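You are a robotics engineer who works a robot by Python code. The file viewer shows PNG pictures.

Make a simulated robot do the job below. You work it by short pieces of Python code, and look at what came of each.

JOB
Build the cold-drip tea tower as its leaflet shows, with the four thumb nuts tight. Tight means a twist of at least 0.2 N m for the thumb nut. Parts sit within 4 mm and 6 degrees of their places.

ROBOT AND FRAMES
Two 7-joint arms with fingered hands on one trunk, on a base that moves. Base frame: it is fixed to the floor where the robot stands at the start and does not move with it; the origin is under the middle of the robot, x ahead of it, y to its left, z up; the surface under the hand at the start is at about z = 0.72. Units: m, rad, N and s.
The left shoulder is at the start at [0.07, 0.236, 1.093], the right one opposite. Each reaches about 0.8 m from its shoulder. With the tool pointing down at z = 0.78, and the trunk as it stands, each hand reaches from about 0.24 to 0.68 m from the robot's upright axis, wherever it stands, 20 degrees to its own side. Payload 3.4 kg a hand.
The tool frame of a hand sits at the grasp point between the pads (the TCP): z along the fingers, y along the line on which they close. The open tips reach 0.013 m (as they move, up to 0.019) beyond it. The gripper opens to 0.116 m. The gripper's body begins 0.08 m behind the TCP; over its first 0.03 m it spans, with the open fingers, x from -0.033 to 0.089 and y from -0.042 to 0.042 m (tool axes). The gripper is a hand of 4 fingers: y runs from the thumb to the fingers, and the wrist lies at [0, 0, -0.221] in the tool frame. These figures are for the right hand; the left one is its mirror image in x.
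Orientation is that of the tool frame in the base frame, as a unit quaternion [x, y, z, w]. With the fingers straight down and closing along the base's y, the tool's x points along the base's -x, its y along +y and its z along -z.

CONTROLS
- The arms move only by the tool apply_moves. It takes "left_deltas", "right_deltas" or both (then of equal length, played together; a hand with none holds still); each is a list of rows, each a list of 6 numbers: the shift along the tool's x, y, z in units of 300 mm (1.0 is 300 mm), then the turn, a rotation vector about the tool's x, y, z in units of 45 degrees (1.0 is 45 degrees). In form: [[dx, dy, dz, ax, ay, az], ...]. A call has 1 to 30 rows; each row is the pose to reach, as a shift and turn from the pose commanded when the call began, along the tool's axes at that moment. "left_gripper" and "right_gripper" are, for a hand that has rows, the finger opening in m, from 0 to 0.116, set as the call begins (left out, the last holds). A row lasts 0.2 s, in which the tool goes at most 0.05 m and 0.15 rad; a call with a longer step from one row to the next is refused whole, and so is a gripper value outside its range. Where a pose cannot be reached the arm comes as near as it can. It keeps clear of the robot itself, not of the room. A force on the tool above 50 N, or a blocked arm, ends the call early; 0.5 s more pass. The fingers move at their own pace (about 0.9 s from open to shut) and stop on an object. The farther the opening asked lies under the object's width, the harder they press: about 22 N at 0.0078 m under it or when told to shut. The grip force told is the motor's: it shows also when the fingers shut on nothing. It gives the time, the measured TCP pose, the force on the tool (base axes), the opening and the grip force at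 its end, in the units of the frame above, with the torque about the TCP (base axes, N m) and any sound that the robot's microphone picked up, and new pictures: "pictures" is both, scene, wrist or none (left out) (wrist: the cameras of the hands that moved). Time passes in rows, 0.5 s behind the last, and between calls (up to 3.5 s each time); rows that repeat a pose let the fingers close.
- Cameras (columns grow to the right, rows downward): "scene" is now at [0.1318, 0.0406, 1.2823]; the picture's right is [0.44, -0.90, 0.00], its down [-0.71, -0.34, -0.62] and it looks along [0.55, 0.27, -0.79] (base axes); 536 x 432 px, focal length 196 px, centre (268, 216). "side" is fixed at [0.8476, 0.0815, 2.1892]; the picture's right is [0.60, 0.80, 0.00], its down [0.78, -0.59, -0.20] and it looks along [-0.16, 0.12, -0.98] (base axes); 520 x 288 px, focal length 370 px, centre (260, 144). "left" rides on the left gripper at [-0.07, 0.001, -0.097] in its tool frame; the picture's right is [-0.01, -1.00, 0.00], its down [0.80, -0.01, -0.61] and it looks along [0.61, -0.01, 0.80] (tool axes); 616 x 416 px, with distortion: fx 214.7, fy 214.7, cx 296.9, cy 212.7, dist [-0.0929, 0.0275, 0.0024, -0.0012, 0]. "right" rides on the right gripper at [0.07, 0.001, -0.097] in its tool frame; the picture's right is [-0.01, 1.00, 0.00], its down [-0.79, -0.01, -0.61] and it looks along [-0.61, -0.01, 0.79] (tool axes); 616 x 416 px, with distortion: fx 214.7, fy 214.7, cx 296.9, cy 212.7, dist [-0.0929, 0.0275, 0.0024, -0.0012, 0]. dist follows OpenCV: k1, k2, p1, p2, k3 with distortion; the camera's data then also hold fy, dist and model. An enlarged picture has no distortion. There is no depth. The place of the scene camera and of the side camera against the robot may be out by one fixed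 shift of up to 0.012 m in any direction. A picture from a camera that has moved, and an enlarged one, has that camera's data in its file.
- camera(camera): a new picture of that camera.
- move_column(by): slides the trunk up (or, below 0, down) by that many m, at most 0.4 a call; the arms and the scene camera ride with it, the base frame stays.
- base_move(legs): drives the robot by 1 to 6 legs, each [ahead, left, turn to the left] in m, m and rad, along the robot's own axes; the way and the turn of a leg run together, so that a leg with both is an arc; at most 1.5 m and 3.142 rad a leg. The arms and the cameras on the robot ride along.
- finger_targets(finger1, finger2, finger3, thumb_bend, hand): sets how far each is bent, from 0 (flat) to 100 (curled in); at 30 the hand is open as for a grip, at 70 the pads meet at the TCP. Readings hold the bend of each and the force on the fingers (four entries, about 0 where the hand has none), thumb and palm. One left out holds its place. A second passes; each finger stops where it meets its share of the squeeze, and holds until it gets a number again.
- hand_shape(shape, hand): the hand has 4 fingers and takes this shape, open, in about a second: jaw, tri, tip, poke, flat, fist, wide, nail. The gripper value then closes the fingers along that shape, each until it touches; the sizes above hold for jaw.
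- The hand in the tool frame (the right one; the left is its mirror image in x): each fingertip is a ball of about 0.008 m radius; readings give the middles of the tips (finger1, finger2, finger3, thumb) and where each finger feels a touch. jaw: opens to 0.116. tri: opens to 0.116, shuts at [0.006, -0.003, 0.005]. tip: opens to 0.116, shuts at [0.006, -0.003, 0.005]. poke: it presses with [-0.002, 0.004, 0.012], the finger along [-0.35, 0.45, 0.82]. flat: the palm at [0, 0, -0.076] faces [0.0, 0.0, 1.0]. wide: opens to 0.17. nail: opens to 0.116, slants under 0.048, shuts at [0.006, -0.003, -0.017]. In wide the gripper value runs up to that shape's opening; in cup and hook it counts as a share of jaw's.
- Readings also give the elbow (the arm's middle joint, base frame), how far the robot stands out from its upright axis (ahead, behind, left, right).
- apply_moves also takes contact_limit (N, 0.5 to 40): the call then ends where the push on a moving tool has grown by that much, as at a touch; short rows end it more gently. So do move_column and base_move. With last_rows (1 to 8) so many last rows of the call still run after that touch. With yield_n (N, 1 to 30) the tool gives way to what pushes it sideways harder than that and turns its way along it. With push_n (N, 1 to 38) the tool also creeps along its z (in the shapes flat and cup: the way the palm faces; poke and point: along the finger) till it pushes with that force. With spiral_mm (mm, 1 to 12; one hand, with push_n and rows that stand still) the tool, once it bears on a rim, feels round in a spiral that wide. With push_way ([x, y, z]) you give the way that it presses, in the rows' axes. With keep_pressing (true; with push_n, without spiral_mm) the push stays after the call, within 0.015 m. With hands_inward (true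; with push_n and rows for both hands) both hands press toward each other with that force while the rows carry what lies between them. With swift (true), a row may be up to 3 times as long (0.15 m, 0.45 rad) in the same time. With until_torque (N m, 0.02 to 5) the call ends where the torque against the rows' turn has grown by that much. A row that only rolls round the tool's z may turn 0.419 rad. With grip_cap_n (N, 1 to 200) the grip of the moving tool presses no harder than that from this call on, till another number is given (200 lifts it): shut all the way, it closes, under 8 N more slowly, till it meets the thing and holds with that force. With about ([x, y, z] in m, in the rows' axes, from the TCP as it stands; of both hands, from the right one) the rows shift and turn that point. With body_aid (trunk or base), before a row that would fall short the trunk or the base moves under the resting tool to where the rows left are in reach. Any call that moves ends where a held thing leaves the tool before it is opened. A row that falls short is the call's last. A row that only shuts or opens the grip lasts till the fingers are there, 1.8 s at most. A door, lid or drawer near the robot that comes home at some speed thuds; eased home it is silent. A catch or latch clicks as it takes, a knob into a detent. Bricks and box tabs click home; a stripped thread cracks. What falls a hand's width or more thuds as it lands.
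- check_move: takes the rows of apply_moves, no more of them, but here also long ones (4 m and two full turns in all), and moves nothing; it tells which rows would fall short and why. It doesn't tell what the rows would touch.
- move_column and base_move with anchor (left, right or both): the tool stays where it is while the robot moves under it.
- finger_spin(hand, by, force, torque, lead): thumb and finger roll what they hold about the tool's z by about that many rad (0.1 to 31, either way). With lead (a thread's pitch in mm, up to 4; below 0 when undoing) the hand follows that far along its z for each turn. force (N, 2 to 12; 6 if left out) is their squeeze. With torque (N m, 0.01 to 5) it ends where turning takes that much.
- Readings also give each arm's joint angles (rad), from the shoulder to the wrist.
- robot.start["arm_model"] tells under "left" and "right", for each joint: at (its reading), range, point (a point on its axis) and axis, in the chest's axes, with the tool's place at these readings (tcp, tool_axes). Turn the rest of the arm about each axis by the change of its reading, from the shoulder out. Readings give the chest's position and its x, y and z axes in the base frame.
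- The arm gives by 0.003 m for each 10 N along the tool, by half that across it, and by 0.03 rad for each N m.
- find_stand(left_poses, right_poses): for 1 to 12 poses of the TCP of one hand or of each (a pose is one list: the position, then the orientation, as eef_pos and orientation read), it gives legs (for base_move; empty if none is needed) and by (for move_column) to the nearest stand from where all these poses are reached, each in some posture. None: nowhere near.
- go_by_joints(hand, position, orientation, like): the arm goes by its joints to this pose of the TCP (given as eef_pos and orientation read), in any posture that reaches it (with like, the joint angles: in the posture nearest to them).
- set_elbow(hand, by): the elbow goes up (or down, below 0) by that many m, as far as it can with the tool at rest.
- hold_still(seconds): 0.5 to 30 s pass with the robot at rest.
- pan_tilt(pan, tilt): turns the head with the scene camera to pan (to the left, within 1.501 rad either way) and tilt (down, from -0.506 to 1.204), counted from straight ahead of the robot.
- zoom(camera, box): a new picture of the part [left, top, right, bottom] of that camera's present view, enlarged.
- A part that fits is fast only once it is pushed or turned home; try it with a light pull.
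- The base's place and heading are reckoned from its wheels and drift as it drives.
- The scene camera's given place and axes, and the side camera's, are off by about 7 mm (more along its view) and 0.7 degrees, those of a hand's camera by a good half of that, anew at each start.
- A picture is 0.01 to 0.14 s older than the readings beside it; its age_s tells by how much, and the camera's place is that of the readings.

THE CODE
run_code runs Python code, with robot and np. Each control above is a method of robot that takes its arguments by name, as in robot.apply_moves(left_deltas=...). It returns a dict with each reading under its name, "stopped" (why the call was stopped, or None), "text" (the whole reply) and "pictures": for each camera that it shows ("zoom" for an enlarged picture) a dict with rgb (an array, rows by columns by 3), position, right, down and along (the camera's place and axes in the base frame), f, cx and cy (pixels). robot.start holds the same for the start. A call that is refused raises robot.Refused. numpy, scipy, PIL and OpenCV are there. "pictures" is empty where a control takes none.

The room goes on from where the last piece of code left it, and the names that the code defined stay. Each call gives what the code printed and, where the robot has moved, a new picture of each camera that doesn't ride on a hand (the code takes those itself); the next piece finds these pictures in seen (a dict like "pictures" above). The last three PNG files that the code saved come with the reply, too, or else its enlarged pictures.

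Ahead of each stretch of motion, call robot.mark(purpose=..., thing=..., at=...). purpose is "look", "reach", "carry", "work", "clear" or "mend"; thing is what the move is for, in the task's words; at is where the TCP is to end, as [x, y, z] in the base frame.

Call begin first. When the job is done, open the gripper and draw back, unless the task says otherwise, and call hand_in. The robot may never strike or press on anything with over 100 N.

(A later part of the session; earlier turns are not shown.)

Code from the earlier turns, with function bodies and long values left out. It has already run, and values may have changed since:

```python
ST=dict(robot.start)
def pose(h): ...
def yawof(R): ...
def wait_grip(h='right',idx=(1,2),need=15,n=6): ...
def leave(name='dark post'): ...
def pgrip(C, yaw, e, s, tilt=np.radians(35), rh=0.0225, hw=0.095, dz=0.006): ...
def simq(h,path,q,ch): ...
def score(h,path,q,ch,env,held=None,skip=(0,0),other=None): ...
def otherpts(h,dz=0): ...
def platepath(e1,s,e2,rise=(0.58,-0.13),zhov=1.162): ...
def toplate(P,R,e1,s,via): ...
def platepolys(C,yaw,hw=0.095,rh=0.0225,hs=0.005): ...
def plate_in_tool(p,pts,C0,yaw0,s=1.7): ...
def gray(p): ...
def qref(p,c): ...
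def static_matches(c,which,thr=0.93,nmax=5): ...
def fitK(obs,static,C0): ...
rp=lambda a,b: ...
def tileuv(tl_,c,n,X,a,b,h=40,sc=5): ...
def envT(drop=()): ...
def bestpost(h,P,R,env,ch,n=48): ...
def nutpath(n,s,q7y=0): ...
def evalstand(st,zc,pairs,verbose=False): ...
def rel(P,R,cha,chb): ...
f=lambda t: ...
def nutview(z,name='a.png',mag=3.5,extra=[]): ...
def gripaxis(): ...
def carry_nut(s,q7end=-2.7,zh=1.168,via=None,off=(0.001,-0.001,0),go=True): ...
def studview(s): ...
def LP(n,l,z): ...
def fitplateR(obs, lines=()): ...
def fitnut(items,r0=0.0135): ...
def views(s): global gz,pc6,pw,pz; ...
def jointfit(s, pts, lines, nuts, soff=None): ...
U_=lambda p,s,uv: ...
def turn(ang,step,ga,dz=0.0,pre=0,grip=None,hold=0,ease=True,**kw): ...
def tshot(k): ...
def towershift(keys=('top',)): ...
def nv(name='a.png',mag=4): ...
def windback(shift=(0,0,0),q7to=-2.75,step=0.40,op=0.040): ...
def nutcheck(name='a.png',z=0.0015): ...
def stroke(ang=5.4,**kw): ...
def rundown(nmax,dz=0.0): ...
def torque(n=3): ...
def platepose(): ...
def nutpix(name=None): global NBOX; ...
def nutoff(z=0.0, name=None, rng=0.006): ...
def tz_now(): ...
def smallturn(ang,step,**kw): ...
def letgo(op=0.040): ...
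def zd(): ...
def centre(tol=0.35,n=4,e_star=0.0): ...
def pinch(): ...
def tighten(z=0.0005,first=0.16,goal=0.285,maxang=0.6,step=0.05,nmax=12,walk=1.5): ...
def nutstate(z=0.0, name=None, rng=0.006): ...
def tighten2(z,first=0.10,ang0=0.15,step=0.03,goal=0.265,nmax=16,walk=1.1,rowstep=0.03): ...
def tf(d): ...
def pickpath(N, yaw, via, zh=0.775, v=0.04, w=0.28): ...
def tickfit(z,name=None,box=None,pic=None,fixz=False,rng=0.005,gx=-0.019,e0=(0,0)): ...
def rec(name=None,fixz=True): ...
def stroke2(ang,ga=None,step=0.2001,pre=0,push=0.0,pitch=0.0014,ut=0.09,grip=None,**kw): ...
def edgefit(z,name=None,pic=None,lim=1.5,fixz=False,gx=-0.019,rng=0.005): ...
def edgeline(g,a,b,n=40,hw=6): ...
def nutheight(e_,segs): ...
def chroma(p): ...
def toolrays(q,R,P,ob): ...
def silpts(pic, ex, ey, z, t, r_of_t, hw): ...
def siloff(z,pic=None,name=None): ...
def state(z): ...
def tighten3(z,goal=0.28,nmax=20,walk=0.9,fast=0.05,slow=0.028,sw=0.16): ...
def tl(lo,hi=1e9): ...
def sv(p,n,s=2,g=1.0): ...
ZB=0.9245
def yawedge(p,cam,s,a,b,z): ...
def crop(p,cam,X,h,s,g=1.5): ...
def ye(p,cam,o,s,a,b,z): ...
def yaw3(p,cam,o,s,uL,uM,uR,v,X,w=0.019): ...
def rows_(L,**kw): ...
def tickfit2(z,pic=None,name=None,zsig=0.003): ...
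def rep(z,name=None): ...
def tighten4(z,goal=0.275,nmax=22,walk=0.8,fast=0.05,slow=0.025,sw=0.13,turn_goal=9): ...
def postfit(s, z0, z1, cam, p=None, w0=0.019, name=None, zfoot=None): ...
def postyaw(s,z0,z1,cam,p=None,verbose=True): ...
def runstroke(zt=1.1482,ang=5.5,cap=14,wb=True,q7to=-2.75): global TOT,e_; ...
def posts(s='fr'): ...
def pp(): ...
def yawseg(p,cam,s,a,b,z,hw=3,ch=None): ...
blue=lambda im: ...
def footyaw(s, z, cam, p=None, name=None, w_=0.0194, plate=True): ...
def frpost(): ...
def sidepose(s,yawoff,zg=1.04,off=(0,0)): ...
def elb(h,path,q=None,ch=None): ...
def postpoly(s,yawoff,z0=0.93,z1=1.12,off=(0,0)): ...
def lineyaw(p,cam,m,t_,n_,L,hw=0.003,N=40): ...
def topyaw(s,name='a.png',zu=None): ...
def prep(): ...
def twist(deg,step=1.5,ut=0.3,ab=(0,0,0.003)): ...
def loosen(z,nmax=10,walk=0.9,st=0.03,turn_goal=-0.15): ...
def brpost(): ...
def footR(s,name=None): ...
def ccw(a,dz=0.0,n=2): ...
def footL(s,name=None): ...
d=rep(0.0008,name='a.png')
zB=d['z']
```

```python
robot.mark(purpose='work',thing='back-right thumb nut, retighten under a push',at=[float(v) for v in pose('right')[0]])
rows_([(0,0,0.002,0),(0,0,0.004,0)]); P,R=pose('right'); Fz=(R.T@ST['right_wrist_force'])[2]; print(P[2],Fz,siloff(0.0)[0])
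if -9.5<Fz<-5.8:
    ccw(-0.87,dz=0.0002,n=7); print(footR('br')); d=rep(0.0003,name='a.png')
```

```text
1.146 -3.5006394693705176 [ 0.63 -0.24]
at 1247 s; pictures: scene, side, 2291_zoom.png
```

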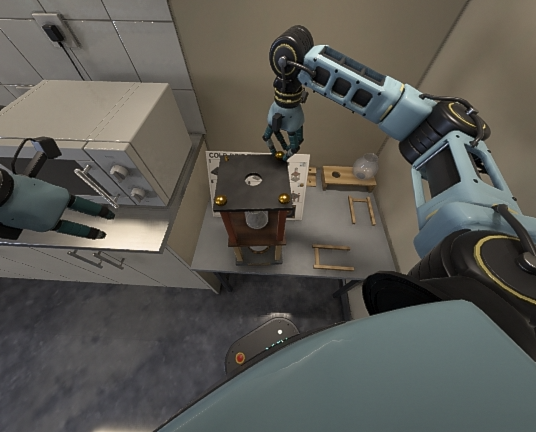

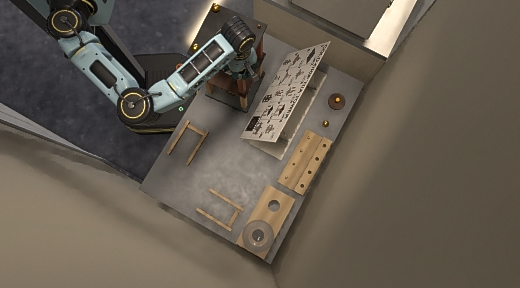

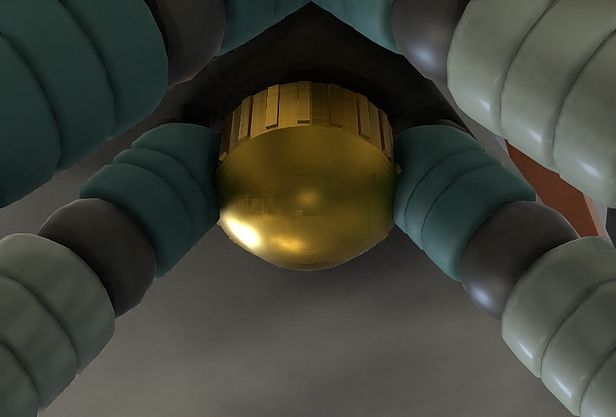

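```python
rows_([(0,0,0.0017,0)]); P,R=pose('right'); Fz=(R.T@ST['right_wrist_force'])[2]; print(P[2],Fz,siloff(0.0)[0])
if -9.5<Fz<-5.6:
    ccw(-0.87,dz=0.0002,n=7); print(footR('br')); d=rep(0.0003,name='a.png')
```

```text
1.1463 -7.601849950669316 [ 0.15 -0.01]
yaw 2.165 q7 1.03 tz 0.096 F [ 1.9 -0.7 -6.4] [-0.28  0.38]  
(-1.04, np.float64(2.53), 0.019)
t 1251.9 z 1.1463 q7 1.035 Ftool [ 1.9 -0.7 -6.4] tz 0.096 grip 22.5 ff [22.3, 22.4] touch [[-0.0196, 0.0126, 0.0044], [-0.0182, -0.0121, 0.004]] tips [[-0.0192, 0.018, 0.0042], [-0.0187, -0.0183, 0.0041]] {'e': array([ 0.61, -0.06]), 'z': -0.00035, 'n': 9, 'rms': 0.39, 'ph': 0.27, 'pt': -0.078}
at 1254 s; pictures: scene, side, a.png
```

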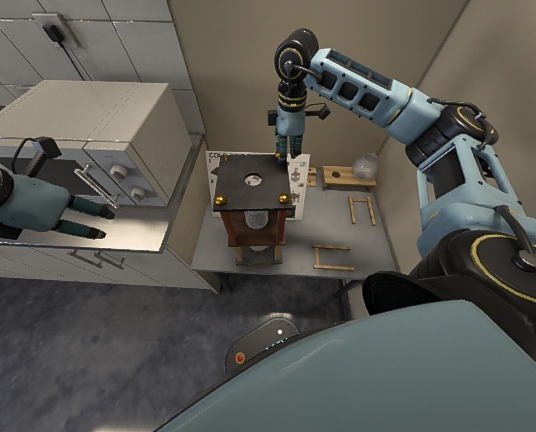

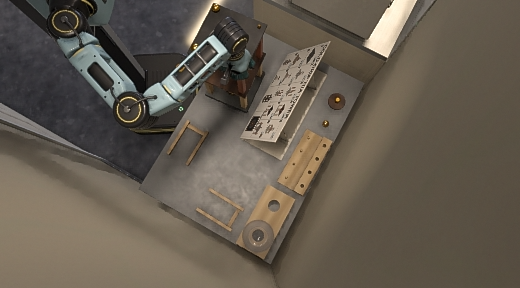

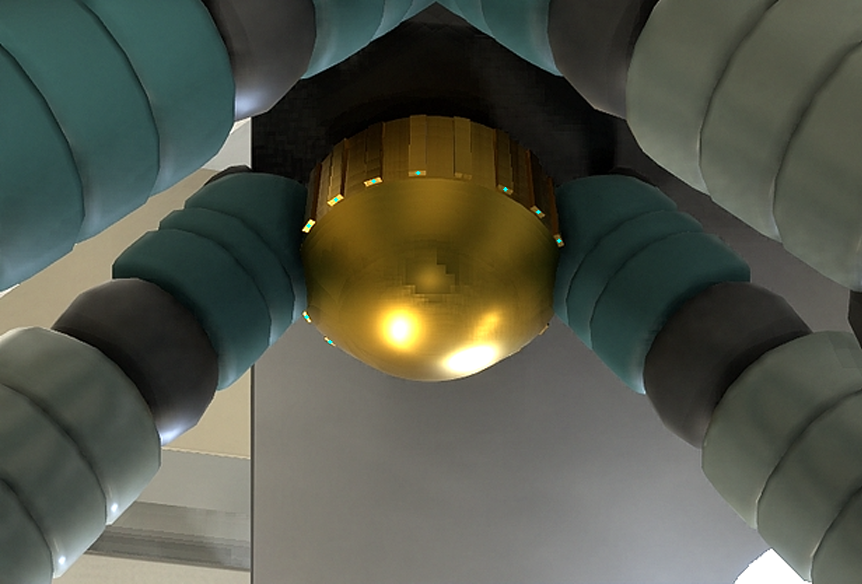

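```python
def tstep(s,st,state,dz=0):
    rows_([(0,0,dz*0.5,st*0.5),(0,0,dz,st)]); t=tz_now(); d=tickfit2(state['z']); per=np.pi/10
    ok=d['rms']<1.3
    if ok:
        state['slip']+=(d['pt']-state['pt']+per/2)%per-per/2; state['tot']+=(d['ph']-state['ph']+per/2)%per-per/2; state.update(pt=d['pt'],ph=d['ph'],z=d['z'],e=d['e'])
    P,R=pose('right')
    try: f_=footR(s) if s in('br','fr') else ''
    except Exception: f_=''
    print('yaw %.3f tz %.3f turned %.3f slip %.3f pt %.3f z %.4f'%(yawof(R),t,state['tot'],state['slip'],state['pt']%per,d['z']),'e',d['e'],d['rms'],'F',(R.T@ST['right_wrist_force']).round(1),'ff',ST['right_finger forces'][1:3],'post',f_[:1],ST['stopped'] or '',ST.get('sound',''))
    return ok,t,f_
SB=dict(z=d['z'],pt=d['pt'],ph=d['ph'],slip=0,tot=0,e=d['e'])
for k in range(8):
    ok,t,f_=tstep('br',0.06,SB)
    if not ok or abs(SB['e'][0]-0.7)>1.0 or f_[0]<-3 or SB['tot']>0.36: break
tickfit2(SB['z'],name='a.png');
```

```text
yaw 2.103 tz 0.096 turned 0.052 slip -0.010 pt 0.226 z -0.0006 e [ 0.58 -0.04] 0.53 F [ 1.5  0.4 -7.4] ff [22.4, 22.6] post (-1.26,)  
yaw 2.045 tz 0.099 turned 0.103 slip -0.018 pt 0.218 z -0.0005 e [ 0.64 -0.04] 0.47 F [ 1.   0.1 -7.1] ff [22.3, 22.5] post (-0.45,)  
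yaw 1.987 tz 0.148 turned 0.154 slip -0.024 pt 0.212 z -0.0008 e [ 0.66 -0.1 ] 0.39 F [ 1.8  0.1 -8.1] ff [22.5, 23.1] post (-1.65,)  
yaw 1.928 tz 0.155 turned 0.208 slip -0.029 pt 0.207 z -0.0008 e [ 0.71 -0.13] 0.25 F [ 0.7 -1.7 -8.3] ff [22.2, 23.2] post (-1.24,)  
yaw 1.865 tz 0.161 turned 0.266 slip -0.034 pt 0.202 z -0.0006 e [ 0.66 -0.16] 0.44 F [ 2.7 -0.2 -7.1] ff [22.2, 23.1] post (-3.6,)
at 1270 s; pictures: scene, side, a.png
```

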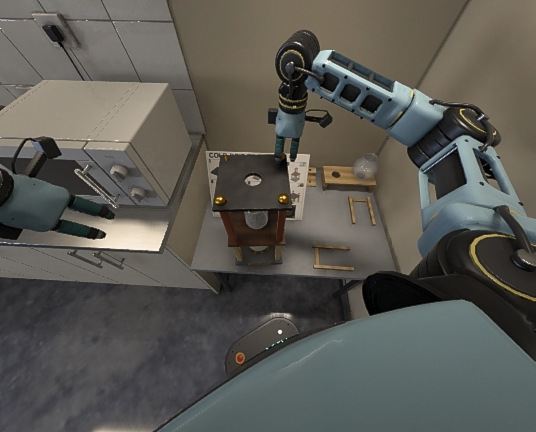

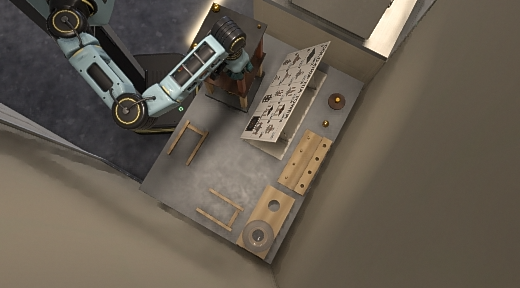

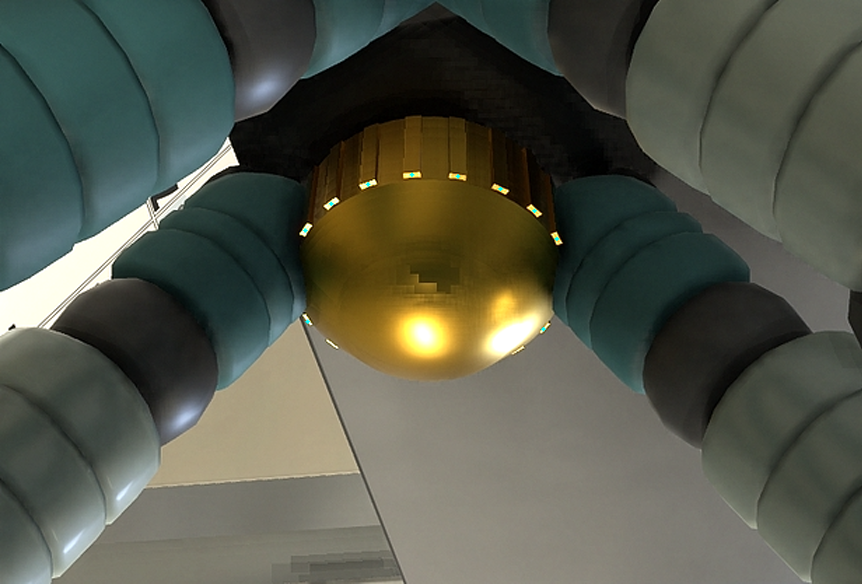

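```python
print(footR('br','a.png'),footR('br'),brpost()); footyaw('br',ZB,'side',name='b.png');
```

```text
(-3.52, np.float64(1.25), 0.054) (-4.83, np.float64(1.12), 0.062) [[(-3.6, 0.097), (0.1, 0.079)], [(-1.6, 0.01), (0.5, 0.111)], [(-3.2, 0.06), (-1.4, 0.04)]]
at 1281 s; pictures: a.png, b.png
```

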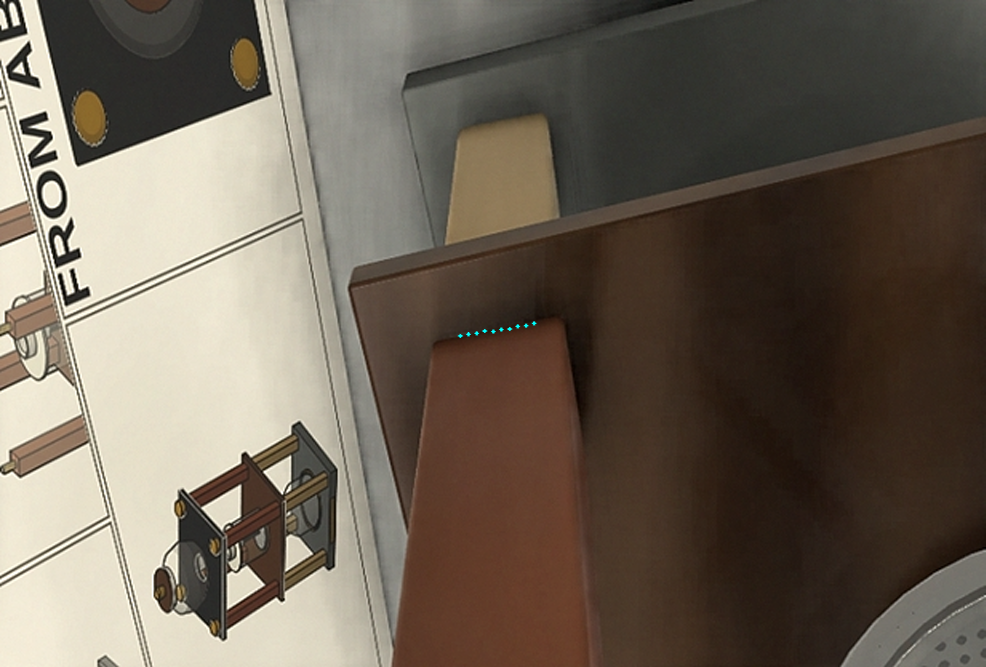

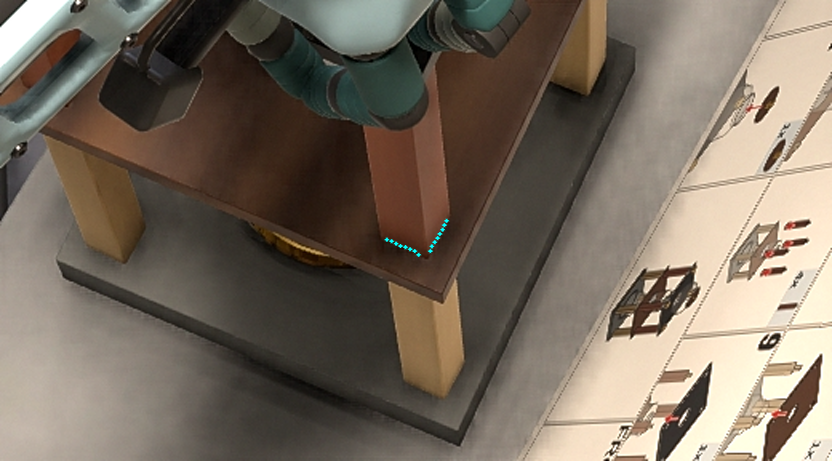

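```python
for k in range(8):
    ok,t,f_=tstep('x',0.05 if k<3 else 0.04,SB)
    if not ok or abs(SB['e'][0]-0.7)>0.8 or SB['tot']>0.63 or SB['pt']%(np.pi/10)<0.02: break
tickfit2(SB['z'],name='a.png'); print(footR('br'),brpost())
```

```text
yaw 1.816 tz 0.194 turned 0.308 slip -0.041 pt 0.195 z -0.0004 e [ 0.57 -0.08] 0.51 F [ 1.6 -0.4 -6.3] ff [22.7, 22.9] post   
yaw 1.763 tz 0.180 turned 0.356 slip -0.045 pt 0.191 z -0.0006 e [ 0.72 -0.08] 0.36 F [ 1.   1.  -5.8] ff [22.9, 22.8] post   
yaw 1.717 tz 0.189 turned 0.397 slip -0.051 pt 0.185 z -0.0009 e [ 0.91 -0.1 ] 0.32 F [ 1.2  0.  -6.5] ff [23.2, 22.9] post   
yaw 1.676 tz 0.213 turned 0.436 slip -0.053 pt 0.183 z -0.0008 e [ 0.78 -0.12] 0.38 F [ 1.2  0.7 -5.9] ff [23.0, 23.1] post   
yaw 1.634 tz 0.235 turned 0.468 slip -0.063 pt 0.173 z -0.0009 e [ 0.67 -0.04] 0.52 F [ 0.9 -0.6 -7.3] ff [23.1, 23.4] post   
yaw 1.596 tz 0.215 turned 0.496 slip -0.073 pt 0.163 z -0.0011 e [ 0.83 -0.12] 0.31 F [ 0.8 -0.6 -7.5] ff [23.3, 23.6] post   
yaw 1.555 tz 0.226 turned 0.532 slip -0.078 pt 0.158 z -0.0007 e [ 0.71 -0.07] 0.41 F [ 0.3 -0.6 -6.8] ff [23.1, 23.8] post   
yaw 1.509 tz 0.191 turned 0.687 slip 0.030 pt 0.266 z -0.0029 e [ 1.19 -0.42] 0.52 F [ 0.7 -1.2 -4.9] ff [18.1, 20.0] post   
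(-4.96, np.float64(1.81), 0.036) [[(-5.8, 0.07), (-3.3, 0.072)], [(-7.8, 0.014), (-7.6, 0.102)], [(-3.9, 0.039), (-3.1, 0.066)]]
at 1301 s; pictures: scene, side, a.png
```

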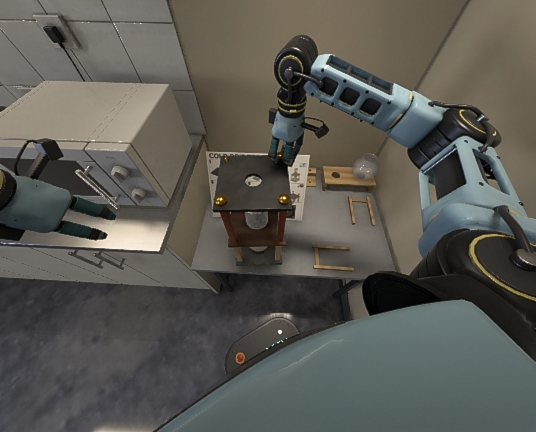

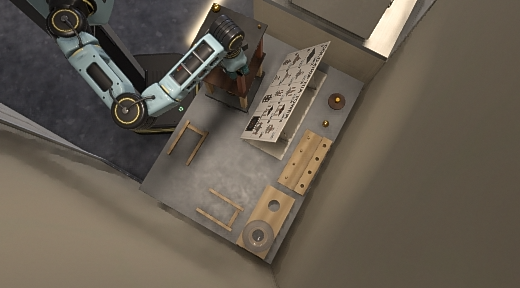

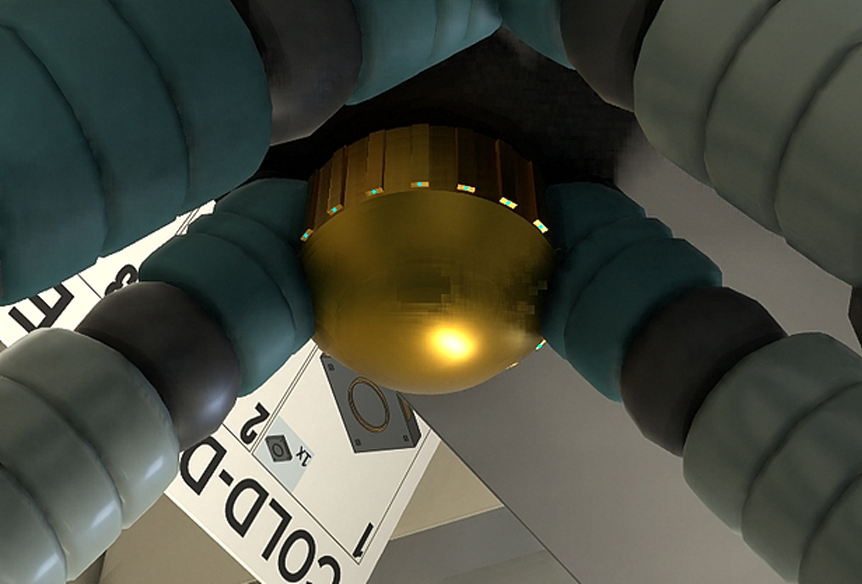

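```python
robot.mark(purpose='mend',thing='back-right post, jumped round with its nut',at=[float(v) for v in pose('right')[0]])
a=1.75-yawof(pose('right')[1])
rows_([(0,0,-0.002,0),(0,0,-0.005,0),(0,0,-0.0065,-a*0.5),(0,0,-0.0065,-a)],right_gripper=0.040); P,R=pose('right'); print(yawof(R),P[2],ST['right_wrist_force'])
d=rep(0.0015,name='a.png'); print(tf(tickfit(d['z'],fixz=True)),footR('br','b.png'),brpost(),towershift(('top','base'))); tl(1283)
```

```text
1.7533936336550133 1.1493 [0.1, -0.3, -0.1]
t 1302.6 z 1.1493 q7 1.473 Ftool [ 0.3 -0.   0.1] tz -0.020 grip 0.1 ff [0.1, 0.0] touch [] tips [[-0.0193, 0.0277, 0.0053], [-0.0194, -0.0272, 0.0058]] {'e': array([1.94, 0.35]), 'z': 0.00313, 'n': 16, 'rms': 0.43, 'ph': 0.002, 'pt': -0.129} 
{'e': array([1.95, 0.34]), 'z': 0.00313, 'n': 8, 'rms': 0.19, 'ph': 0.002, 'pt': -0.129} (-8.03, np.float64(2.84), 0.039) [[(-7.2, 0.142), (-4.2, 0.068)], [(-7.8, 0.019), (-2.2, 0.128)], [(-4.0, 0.029), (-3.0, 0.053)]] {'base': [0.0, -0.0]}
1284.1 z 1.1452 q7 1.405 ff [22.7, 22.9] Ftool [ 1.6 -0.4 -6.3] T at nut [-0.04  0.03 -0.2 ] zaxis [0.003 0.008] [[-0.0186, 0.0131, 0.0042], [-0.0182, -0.0131, 0.0039]]
1285.8 z 1.1461 q7 1.461 ff [22.9, 22.8] Ftool [ 1.   1.  -5.8] T at nut [-0.02  0.01 -0.17] zaxis [0.006 0.008] [[-0.0185, 0.0129, 0.0039], [-0.018, -0.0128, 0.0043]]
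1287.8 z 1.1457 q7 1.511 ff [23.2, 22.9] Ftool [ 1.2  0.  -6.5] T at nut [ 0.02  0.02 -0.19] zaxis [0.008 0.009] [[-0.0188, 0.0127, 0.0041], [-0.0181, -0.0132, 0.0044]]
1289.6 z 1.1461 q7 1.553 ff [23.0, 23.1] Ftool [ 1.2  0.7 -5.9] T at nut [-0.03  0.01 -0.21] zaxis [0.006 0.016] [[-0.0193, 0.0135, 0.0044], [-0.0177, -0.0131, 0.0034]]
1291.2 z 1.1464 q7 1.592 ff [23.1, 23.4] Ftool [ 0.9 -0.6 -7.3] T at nut [-0.   -0.03 -0.24] zaxis [0.002 0.011] [[-0.0184, 0.0125, 0.0037], [-0.018, -0.0126, 0.0044]]
1292.9 z 1.1452 q7 1.639 ff [23.3, 23.6] Ftool [ 0.8 -0.6 -7.5] T at nut [-0.01 -0.   -0.22] zaxis [0.004 0.013] [[-0.0195, 0.0127, 0.0037], [-0.0179, -0.0129, 0.0043]]
1294.7 z 1.1455 q7 1.681 ff [23.1, 23.8] Ftool [ 0.3 -0.6 -6.8] T at nut [ 0.    0.03 -0.23] zaxis [0.003 0.011] [[-0.0186, 0.0137, 0.0037], [-0.018, -0.0131, 0.0033]]
1296.4 z 1.1426 q7 1.731 ff [18.1, 20.0] Ftool [ 0.7 -1.2 -4.9] T at nut [-0.04 -0.1  -0.2 ] zaxis [0.003 0.011] [[-0.019, 0.0127, 0.0035], [-0.0194, -0.0132, 0.0041]]
1302.6 z 1.1493 q7 1.473 ff [0.1, 0.0] Ftool [ 0.3 -0.   0.1] T at nut [0.02 0.04 0.02] zaxis [-0.002  0.004] []
at 1303 s; pictures: scene, side, a.png, b.png
```

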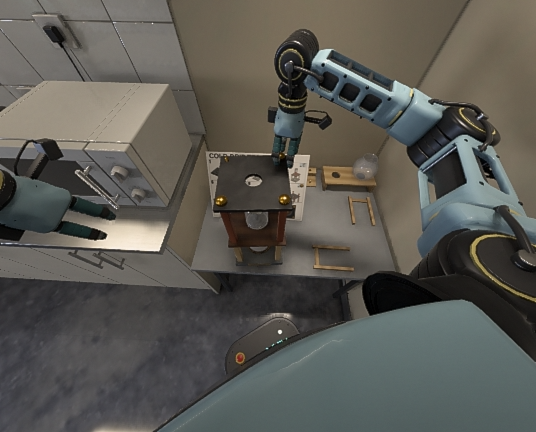

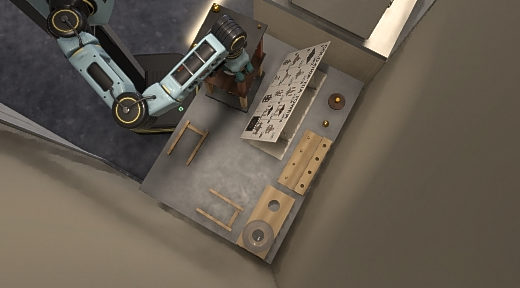

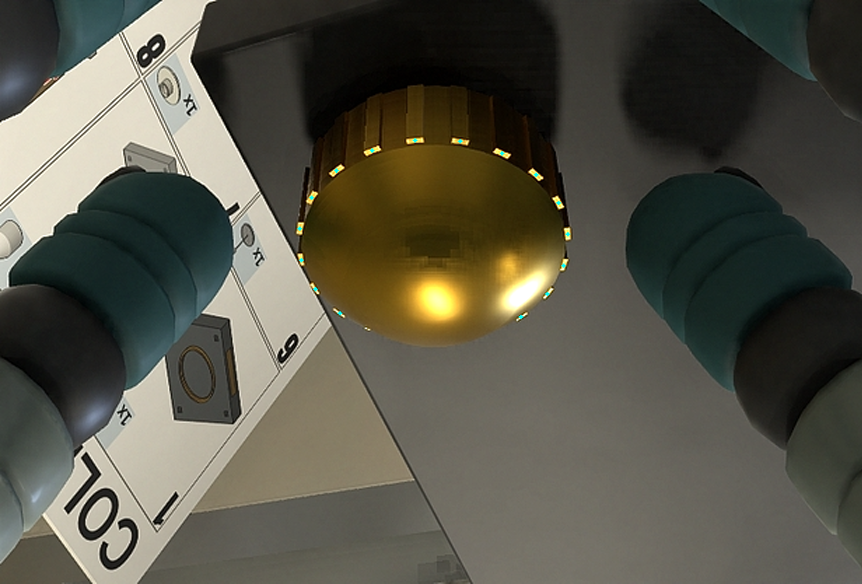

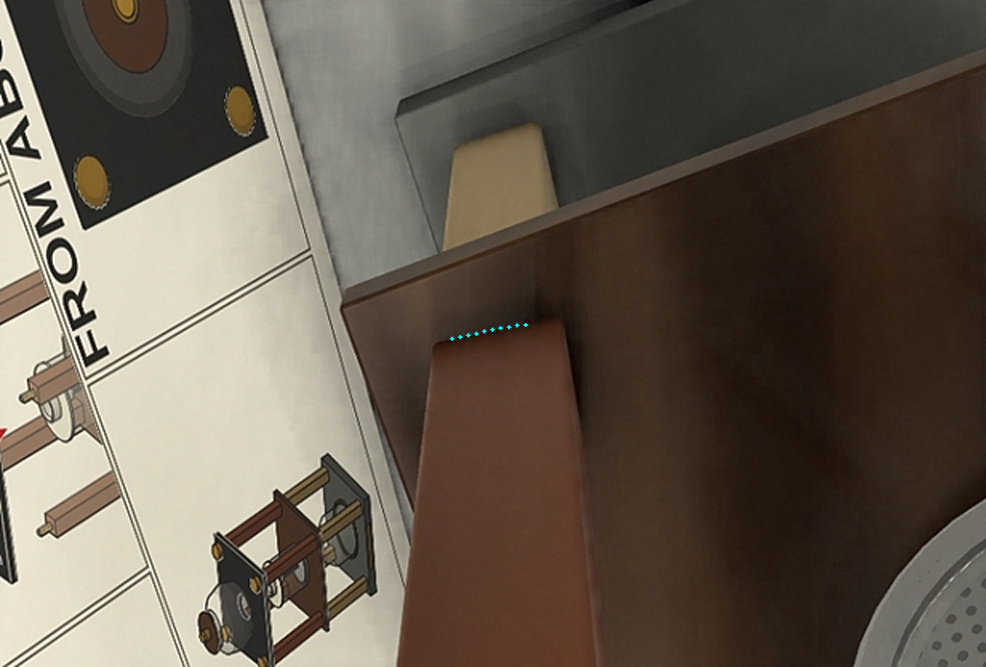

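```python
a=1.533-yawof(pose('right')[1]); rows_([(0.0005,0.0002,0.0003,-a*0.55),(0.0010,0.0003,0.0006,-a)]); d=rep(0.0025,name='a.png'); print(tf(tickfit(d['z'],fixz=True)),yawof(pose('right')[1]))
```

```text
t 1303.4 z 1.1487 q7 1.709 Ftool [ 0.   0.3 -0.4] tz 0.007 grip 0.0 ff [0.1, 0.0] touch [] tips [[-0.0183, 0.0281, 0.0043], [-0.0194, -0.0272, 0.0058]] {'e': array([ 0.93, -0.4 ]), 'z': 0.00201, 'n': 13, 'rms': 0.52, 'ph': 0.005, 'pt': -0.033} 
{'e': array([ 0.92, -0.39]), 'z': 0.00201, 'n': 7, 'rms': 0.43, 'ph': 0.006, 'pt': -0.033} 1.532592192056148
at 1303 s; pictures: scene, side, a.png
```

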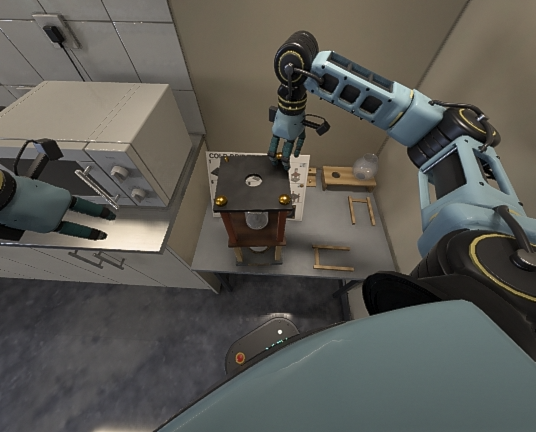

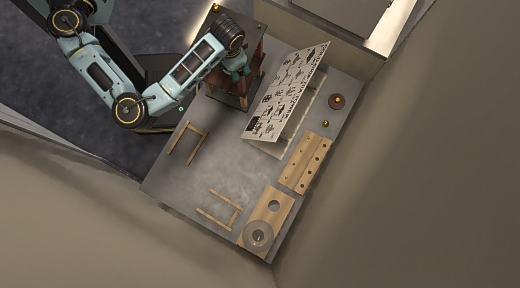

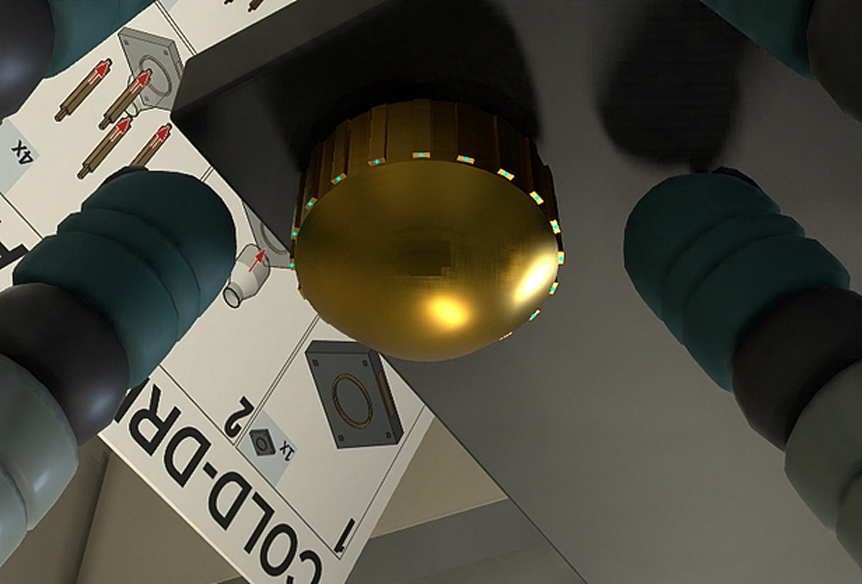

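```python
rows_([(0.0001,0,-0.0005,0)],right_gripper=0.0,grip_cap_n=200); wait_grip(need=17,n=3); d=rep(0.0015,name='a.png'); zB=d['z']
if abs(d['e'][0]-0.8)<0.7: print(loosen(zB,nmax=5,st=lambda i:[0.06,0.04,0.04,0.08,0.12][i],turn_goal=-9))
```

```text
t 1306.5 z 1.1484 q7 1.705 Ftool [-0.6  0.8  1.8] tz 0.026 grip 22.5 ff [18.6, 17.9] touch [[-0.0195, 0.0134, 0.0043], [-0.0194, -0.0132, 0.004]] tips [[-0.0192, 0.0177, 0.0041], [-0.019, -0.0178, 0.0039]] {'e': array([ 0.82, -0.29]), 'z': 0.00169, 'n': 8, 'rms': 0.36, 'ph': 0.003, 'pt': -0.036} 
  yaw 1.585 tz -0.123 turned -0.003 slip 0.049 pt 0.014 e [ 0.66 -0.4 ] 0.33 F [-0.7  0.3  1.3] ff [18.9, 18.9]  
  yaw 1.626 tz -0.192 turned -0.012 slip 0.081 pt 0.046 e [ 0.82 -0.35] 0.21 F [-0.9  0.3  3. ] ff [19.6, 19.0]  
  yaw 1.666 tz -0.197 turned -0.039 slip 0.094 pt 0.059 e [ 0.66 -0.39] 0.2 F [-1.5 -0.3  1.2] ff [19.9, 19.4]  
  yaw 1.746 tz -0.151 turned -0.124 slip 0.090 pt 0.055 e [ 0.74 -0.45] 0.12 F [-1.5 -1.   1.4] ff [19.5, 19.5]  
  yaw 1.865 tz -0.136 turned -0.257 slip 0.075 pt 0.040 e [ 0.77 -0.41] 0.13 F [-0.3 -0.4  1.8] ff [19.0, 19.5]  
('n', -0.2571592653589793)
at 1310 s; pictures: scene, side, a.png
```

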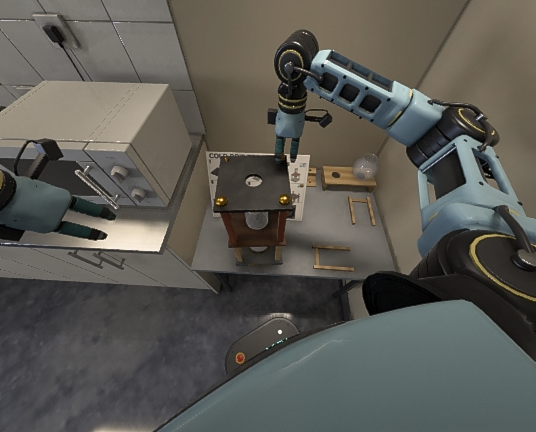

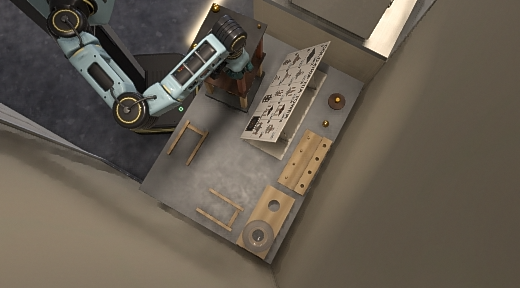

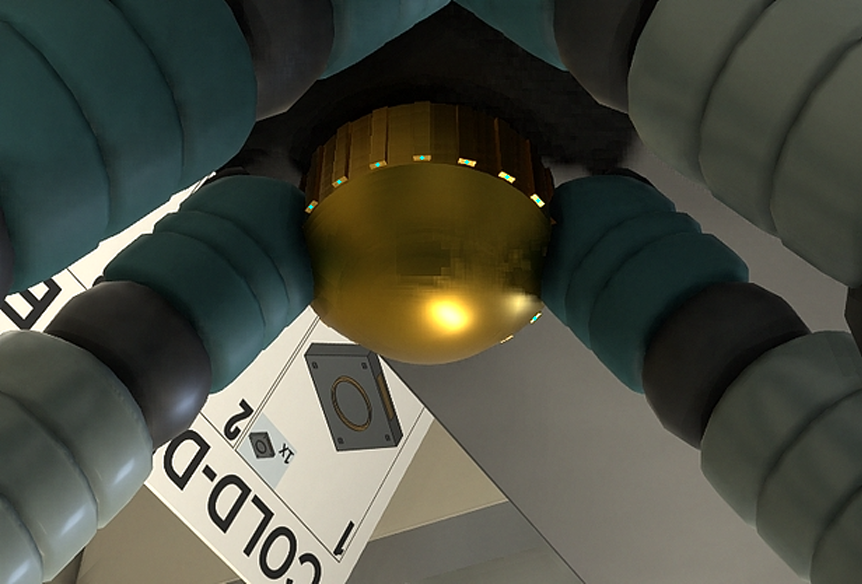

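```python
ccw(1.10,dz=-0.0009,n=8); f_=footR('br','a.png'); print(f_,brpost())
for k in range(2):
    if f_[0]>-1.2 and f_[2]<0.05: break
    ccw(0.1,dz=-0.0001); f_=footR('br','a.png'); print(f_,brpost())
```

```text
yaw 2.971 q7 0.20 tz -0.015 F [ 0.4 -0.5  2.6] [ 2.74 -0.61]  
(-0.86, np.float64(2.91), 0.009) [[(-1.0, 0.051), (-0.7, 0.046)], [(1.8, 0.083), (-0.6, 0.011)], [(-3.4, 0.039), (-3.8, 0.038)]]
at 1312 s; pictures: scene, side, a.png
```

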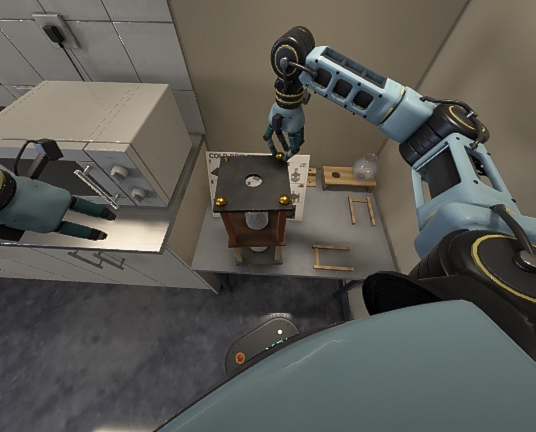

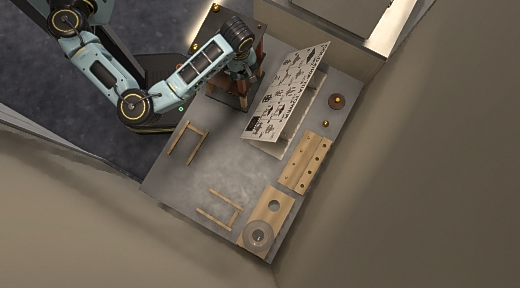

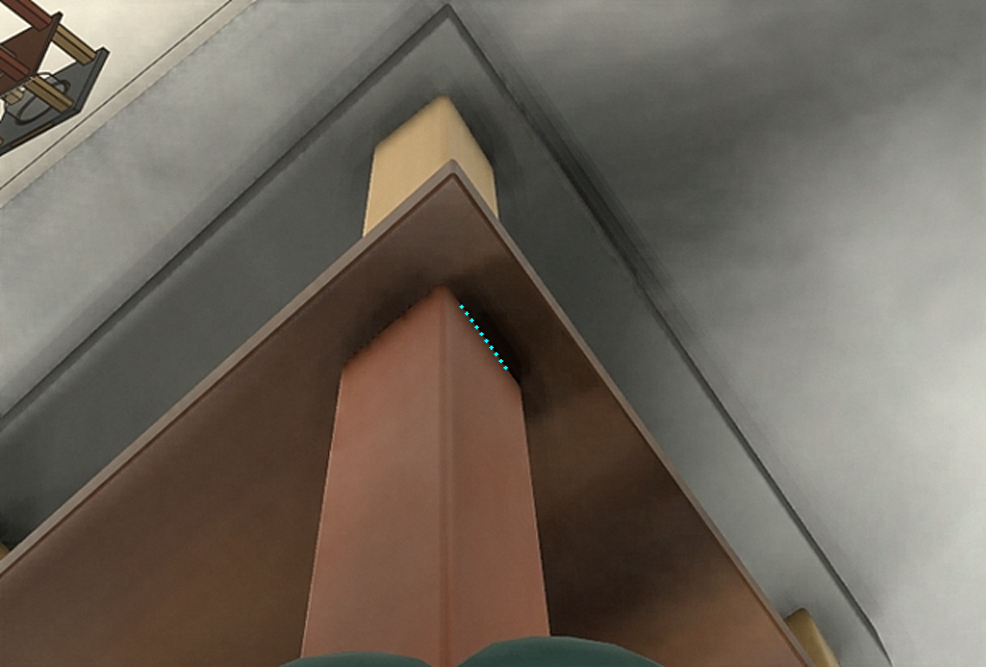

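```python
robot.mark(purpose='work',thing='back-right thumb nut, retighten',at=[float(v) for v in pose('right')[0]])
rows_([(0,0,0.003,0),(0,0,0.0054,0)]); P,R=pose('right'); Fz=(R.T@ST['right_wrist_force'])[2]; print(P[2],Fz,siloff(0.0)[0])
if Fz>-5.3: rows_([(0,0,(Fz+6.3)/2000,0)]); P,R=pose('right'); Fz=(R.T@ST['right_wrist_force'])[2]; print(P[2],Fz,siloff(0.0)[0])
if -9<Fz<-5.3:
    ccw(-(yawof(R)-2.1),dz=0.0002,n=7); print(footR('br')); d=rep(0.0007,name='a.png')
```

```text
1.1477 -5.706409639181294 [ 2.07 -0.69]
yaw 2.103 q7 1.10 tz 0.116 F [ 0.4  0.3 -5.2] [ 1.13 -0.07]  
(-1.3, np.float64(2.35), 0.017)
t 1314.8 z 1.1463 q7 1.098 Ftool [ 0.4  0.3 -5.2] tz 0.116 grip 21.9 ff [21.1, 21.2] touch [[-0.0187, 0.013, 0.0044], [-0.0177, -0.0131, 0.0043]] tips [[-0.0186, 0.0167, 0.0042], [-0.019, -0.0178, 0.0039]] {'e': array([ 0.44, -0.53]), 'z': 0.00101, 'n': 10, 'rms': 0.88, 'ph': 0.007, 'pt': -0.088}
at 1315 s; pictures: scene, side, a.png
```

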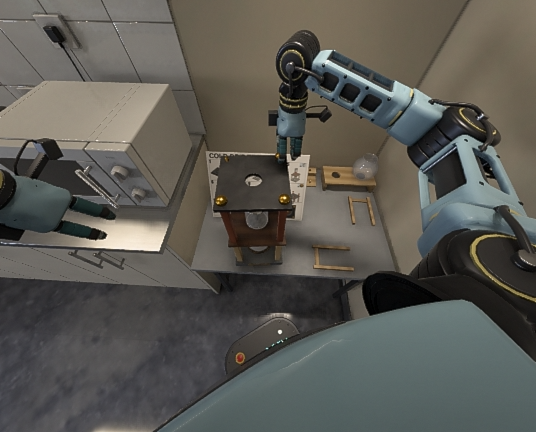

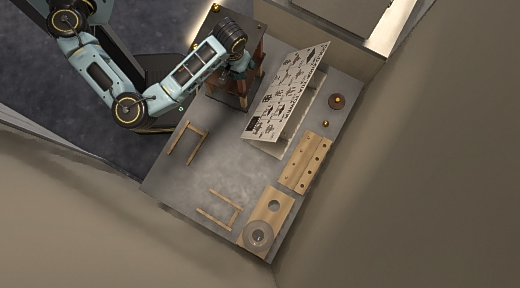

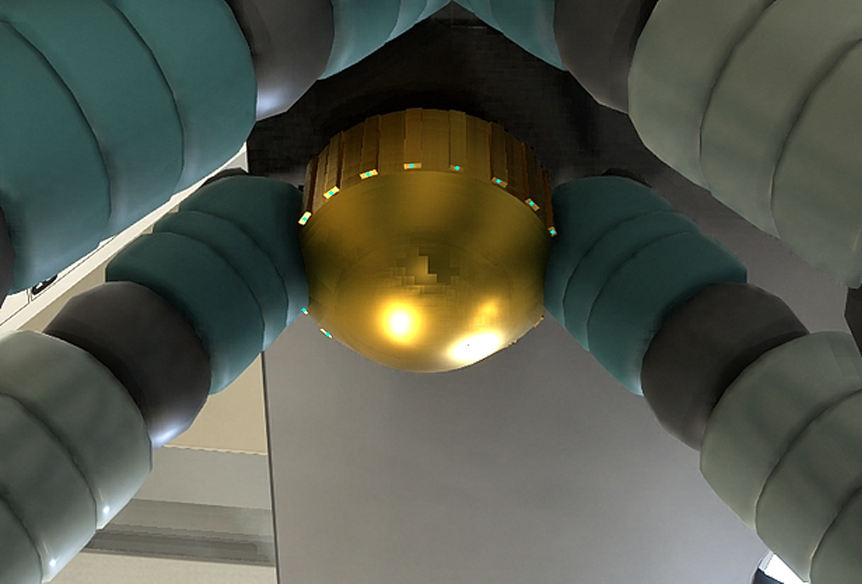

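```python
SB=dict(z=d['z'],pt=d['pt'],ph=d['ph'],slip=0,tot=0,e=d['e'])
for k in range(7):
    ok,t,f_=tstep('x',0.08 if k<3 else 0.055,SB,dz=-0.0004 if 2<=k<=4 else 0)
    if not ok or abs(SB['e'][0]-0.7)>0.9 or SB['z']<0.0002 or SB['tot']>0.57: break
    if k in(2,4): print(brpost())
tickfit2(SB['z'],name='a.png'); print(brpost())
```

```text
yaw 2.024 tz 0.116 turned 0.078 slip -0.002 pt 0.224 z 0.0005 e [ 0.83 -0.57] 0.55 F [ 0.2 -1.7 -6.3] ff [21.2, 21.5] post   
yaw 1.948 tz 0.159 turned 0.147 slip -0.009 pt 0.217 z 0.0004 e [ 0.87 -0.54] 0.35 F [-0.4  0.  -4.5] ff [21.4, 21.3] post   
yaw 1.867 tz 0.182 turned 0.220 slip -0.017 pt 0.209 z 0.0006 e [ 0.87 -0.52] 0.37 F [ 0.9  0.8 -2.6] ff [21.4, 21.1] post   
[[(-2.0, 0.045), (-1.0, 0.162)], [(-1.7, 0.013), (-1.4, 0.025)], [(-3.7, 0.053), (-2.7, 0.036)]]
yaw 1.812 tz 0.154 turned 0.263 slip -0.030 pt 0.196 z 0.0008 e [ 0.79 -0.48] 0.3 F [-0.6  0.6 -3.6] ff [21.3, 21.6] post   
yaw 1.755 tz 0.161 turned 0.316 slip -0.033 pt 0.193 z 0.0009 e [ 0.75 -0.46] 0.46 F [ 0.6  0.9 -2.5] ff [21.5, 21.4] post   
[[(-1.8, 0.049), (-2.2, 0.092)], [(-1.7, 0.013), (-2.4, 0.023)], [(-3.9, 0.05), (-3.0, 0.058)]]
yaw 1.705 tz 0.206 turned 0.361 slip -0.038 pt 0.188 z 0.0007 e [ 0.82 -0.51] 0.25 F [ 0.2  0.4 -4. ] ff [21.4, 21.7] post   
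yaw 1.651 tz 0.184 turned 0.411 slip -0.041 pt 0.185 z 0.0006 e [ 0.93 -0.55] 0.29 F [-0.1 -1.5 -3.7] ff [21.4, 21.9] post   
[[(-1.7, 0.028), (-1.3, 0.087)], [(-1.3, 0.016), (-1.8, 0.022)], [(-3.5, 0.042), (-2.8, 0.047)]]
at 1320 s; pictures: scene, side, a.png
```

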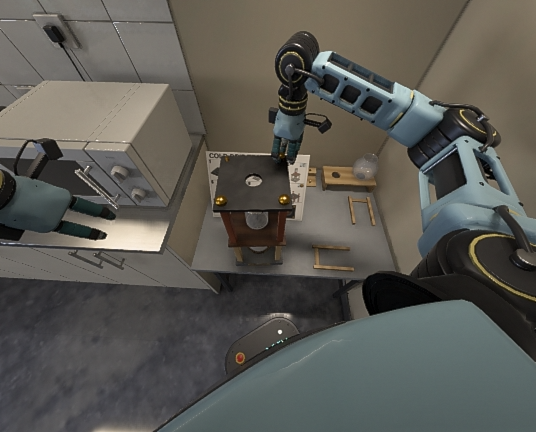

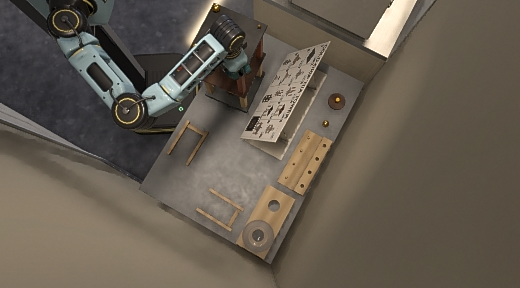

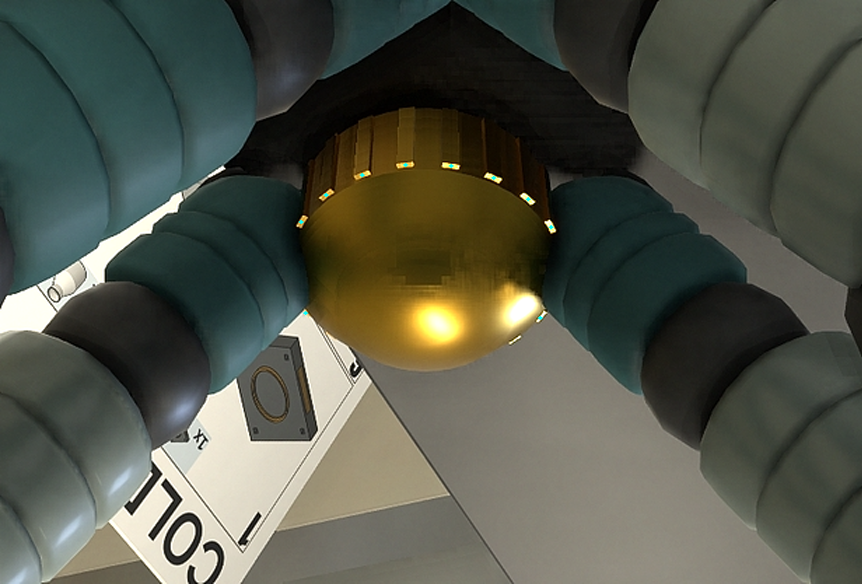

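```python
for k in range(7):
    p0=SB['slip']; ok,t,f_=tstep('x',0.045 if k<3 else 0.035,SB,dz=-0.0004 if k<2 else 0)
    if not ok or abs(SB['e'][0]-0.8)>0.7 or SB['z']<0.0002 or SB['tot']>0.615 or SB['slip']-p0<-0.025: break
tickfit2(SB['z'],name='a.png'); print(brpost())
```

```text
yaw 1.605 tz 0.220 turned 0.451 slip -0.048 pt 0.178 z 0.0008 e [ 0.83 -0.5 ] 0.44 F [ 0.4  0.  -3. ] ff [21.7, 21.8] post   
yaw 1.560 tz 0.221 turned 0.491 slip -0.053 pt 0.173 z 0.0006 e [ 0.86 -0.54] 0.5 F [-0.3 -0.1 -3.4] ff [21.7, 22.2] post   
yaw 1.510 tz 0.239 turned 0.532 slip -0.062 pt 0.164 z 0.0007 e [ 0.79 -0.46] 0.37 F [-0.8  1.1 -3.5] ff [22.3, 21.8] post   
yaw 1.473 tz 0.238 turned 0.563 slip -0.068 pt 0.158 z 0.0006 e [ 0.91 -0.55] 0.5 F [ 0.1  0.2 -4.6] ff [22.1, 22.4] post   
yaw 1.439 tz 0.237 turned 0.591 slip -0.074 pt 0.152 z 0.0006 e [ 0.88 -0.55] 0.31 F [ 0.1  0.3 -3.9] ff [22.1, 22.7] post   
yaw 1.407 tz 0.250 turned 0.615 slip -0.082 pt 0.144 z 0.0011 e [ 0.44 -0.47] 0.29 F [ 0.8 -0.  -3.3] ff [22.1, 22.8] post   
[[(-0.9, 0.059), (0.0, 0.075)], [(-0.6, 0.044), (1.4, 0.056)], [(-3.4, 0.03), (-3.6, 0.046)]]
at 1325 s; pictures: scene, side, a.png
```

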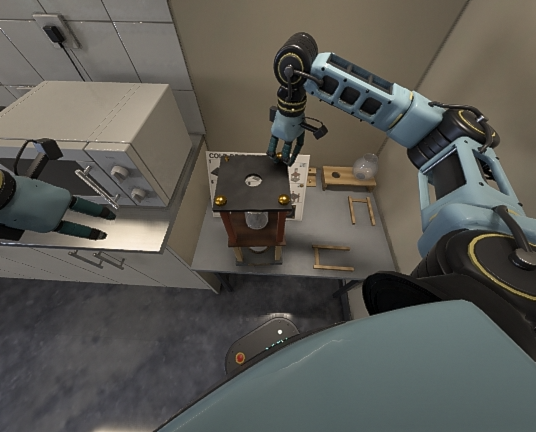

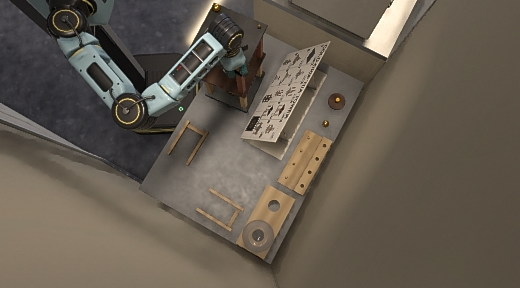

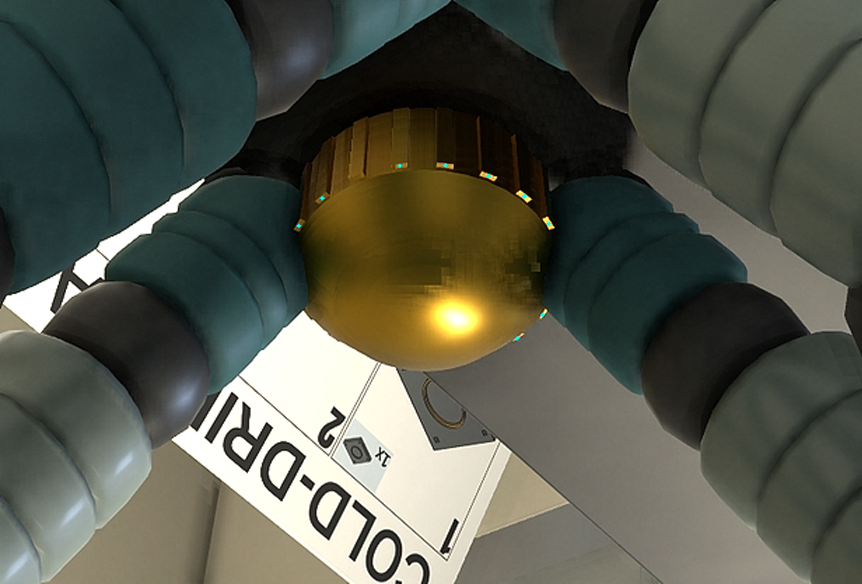

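```python
for k in range(2):
    p0=SB['slip']; ok,t,f_=tstep('x',0.04,SB)
    if not ok or abs(SB['e'][0]-0.8)>0.7 or SB['z']<0.0002 or SB['slip']-p0<-0.02: break
tickfit2(SB['z'],name='a.png'); print(brpost())
```

```text
yaw 1.368 tz 0.248 turned 0.645 slip -0.090 pt 0.136 z 0.0015 e [ 0.36 -0.41] 0.3 F [ 1.   0.2 -3. ] ff [22.4, 22.6] post   
yaw 1.330 tz 0.253 turned 0.679 slip -0.095 pt 0.131 z 0.0012 e [ 0.58 -0.46] 0.44 F [ 1.2 -0.3 -2.8] ff [22.5, 22.7] post   
[[(-3.6, 0.155), (-1.9, 0.117)], [(-2.2, 0.035), (-2.5, 0.04)], [(-2.9, 0.033), (-1.7, 0.086)]]
at 1326 s; pictures: scene, side, a.png
```

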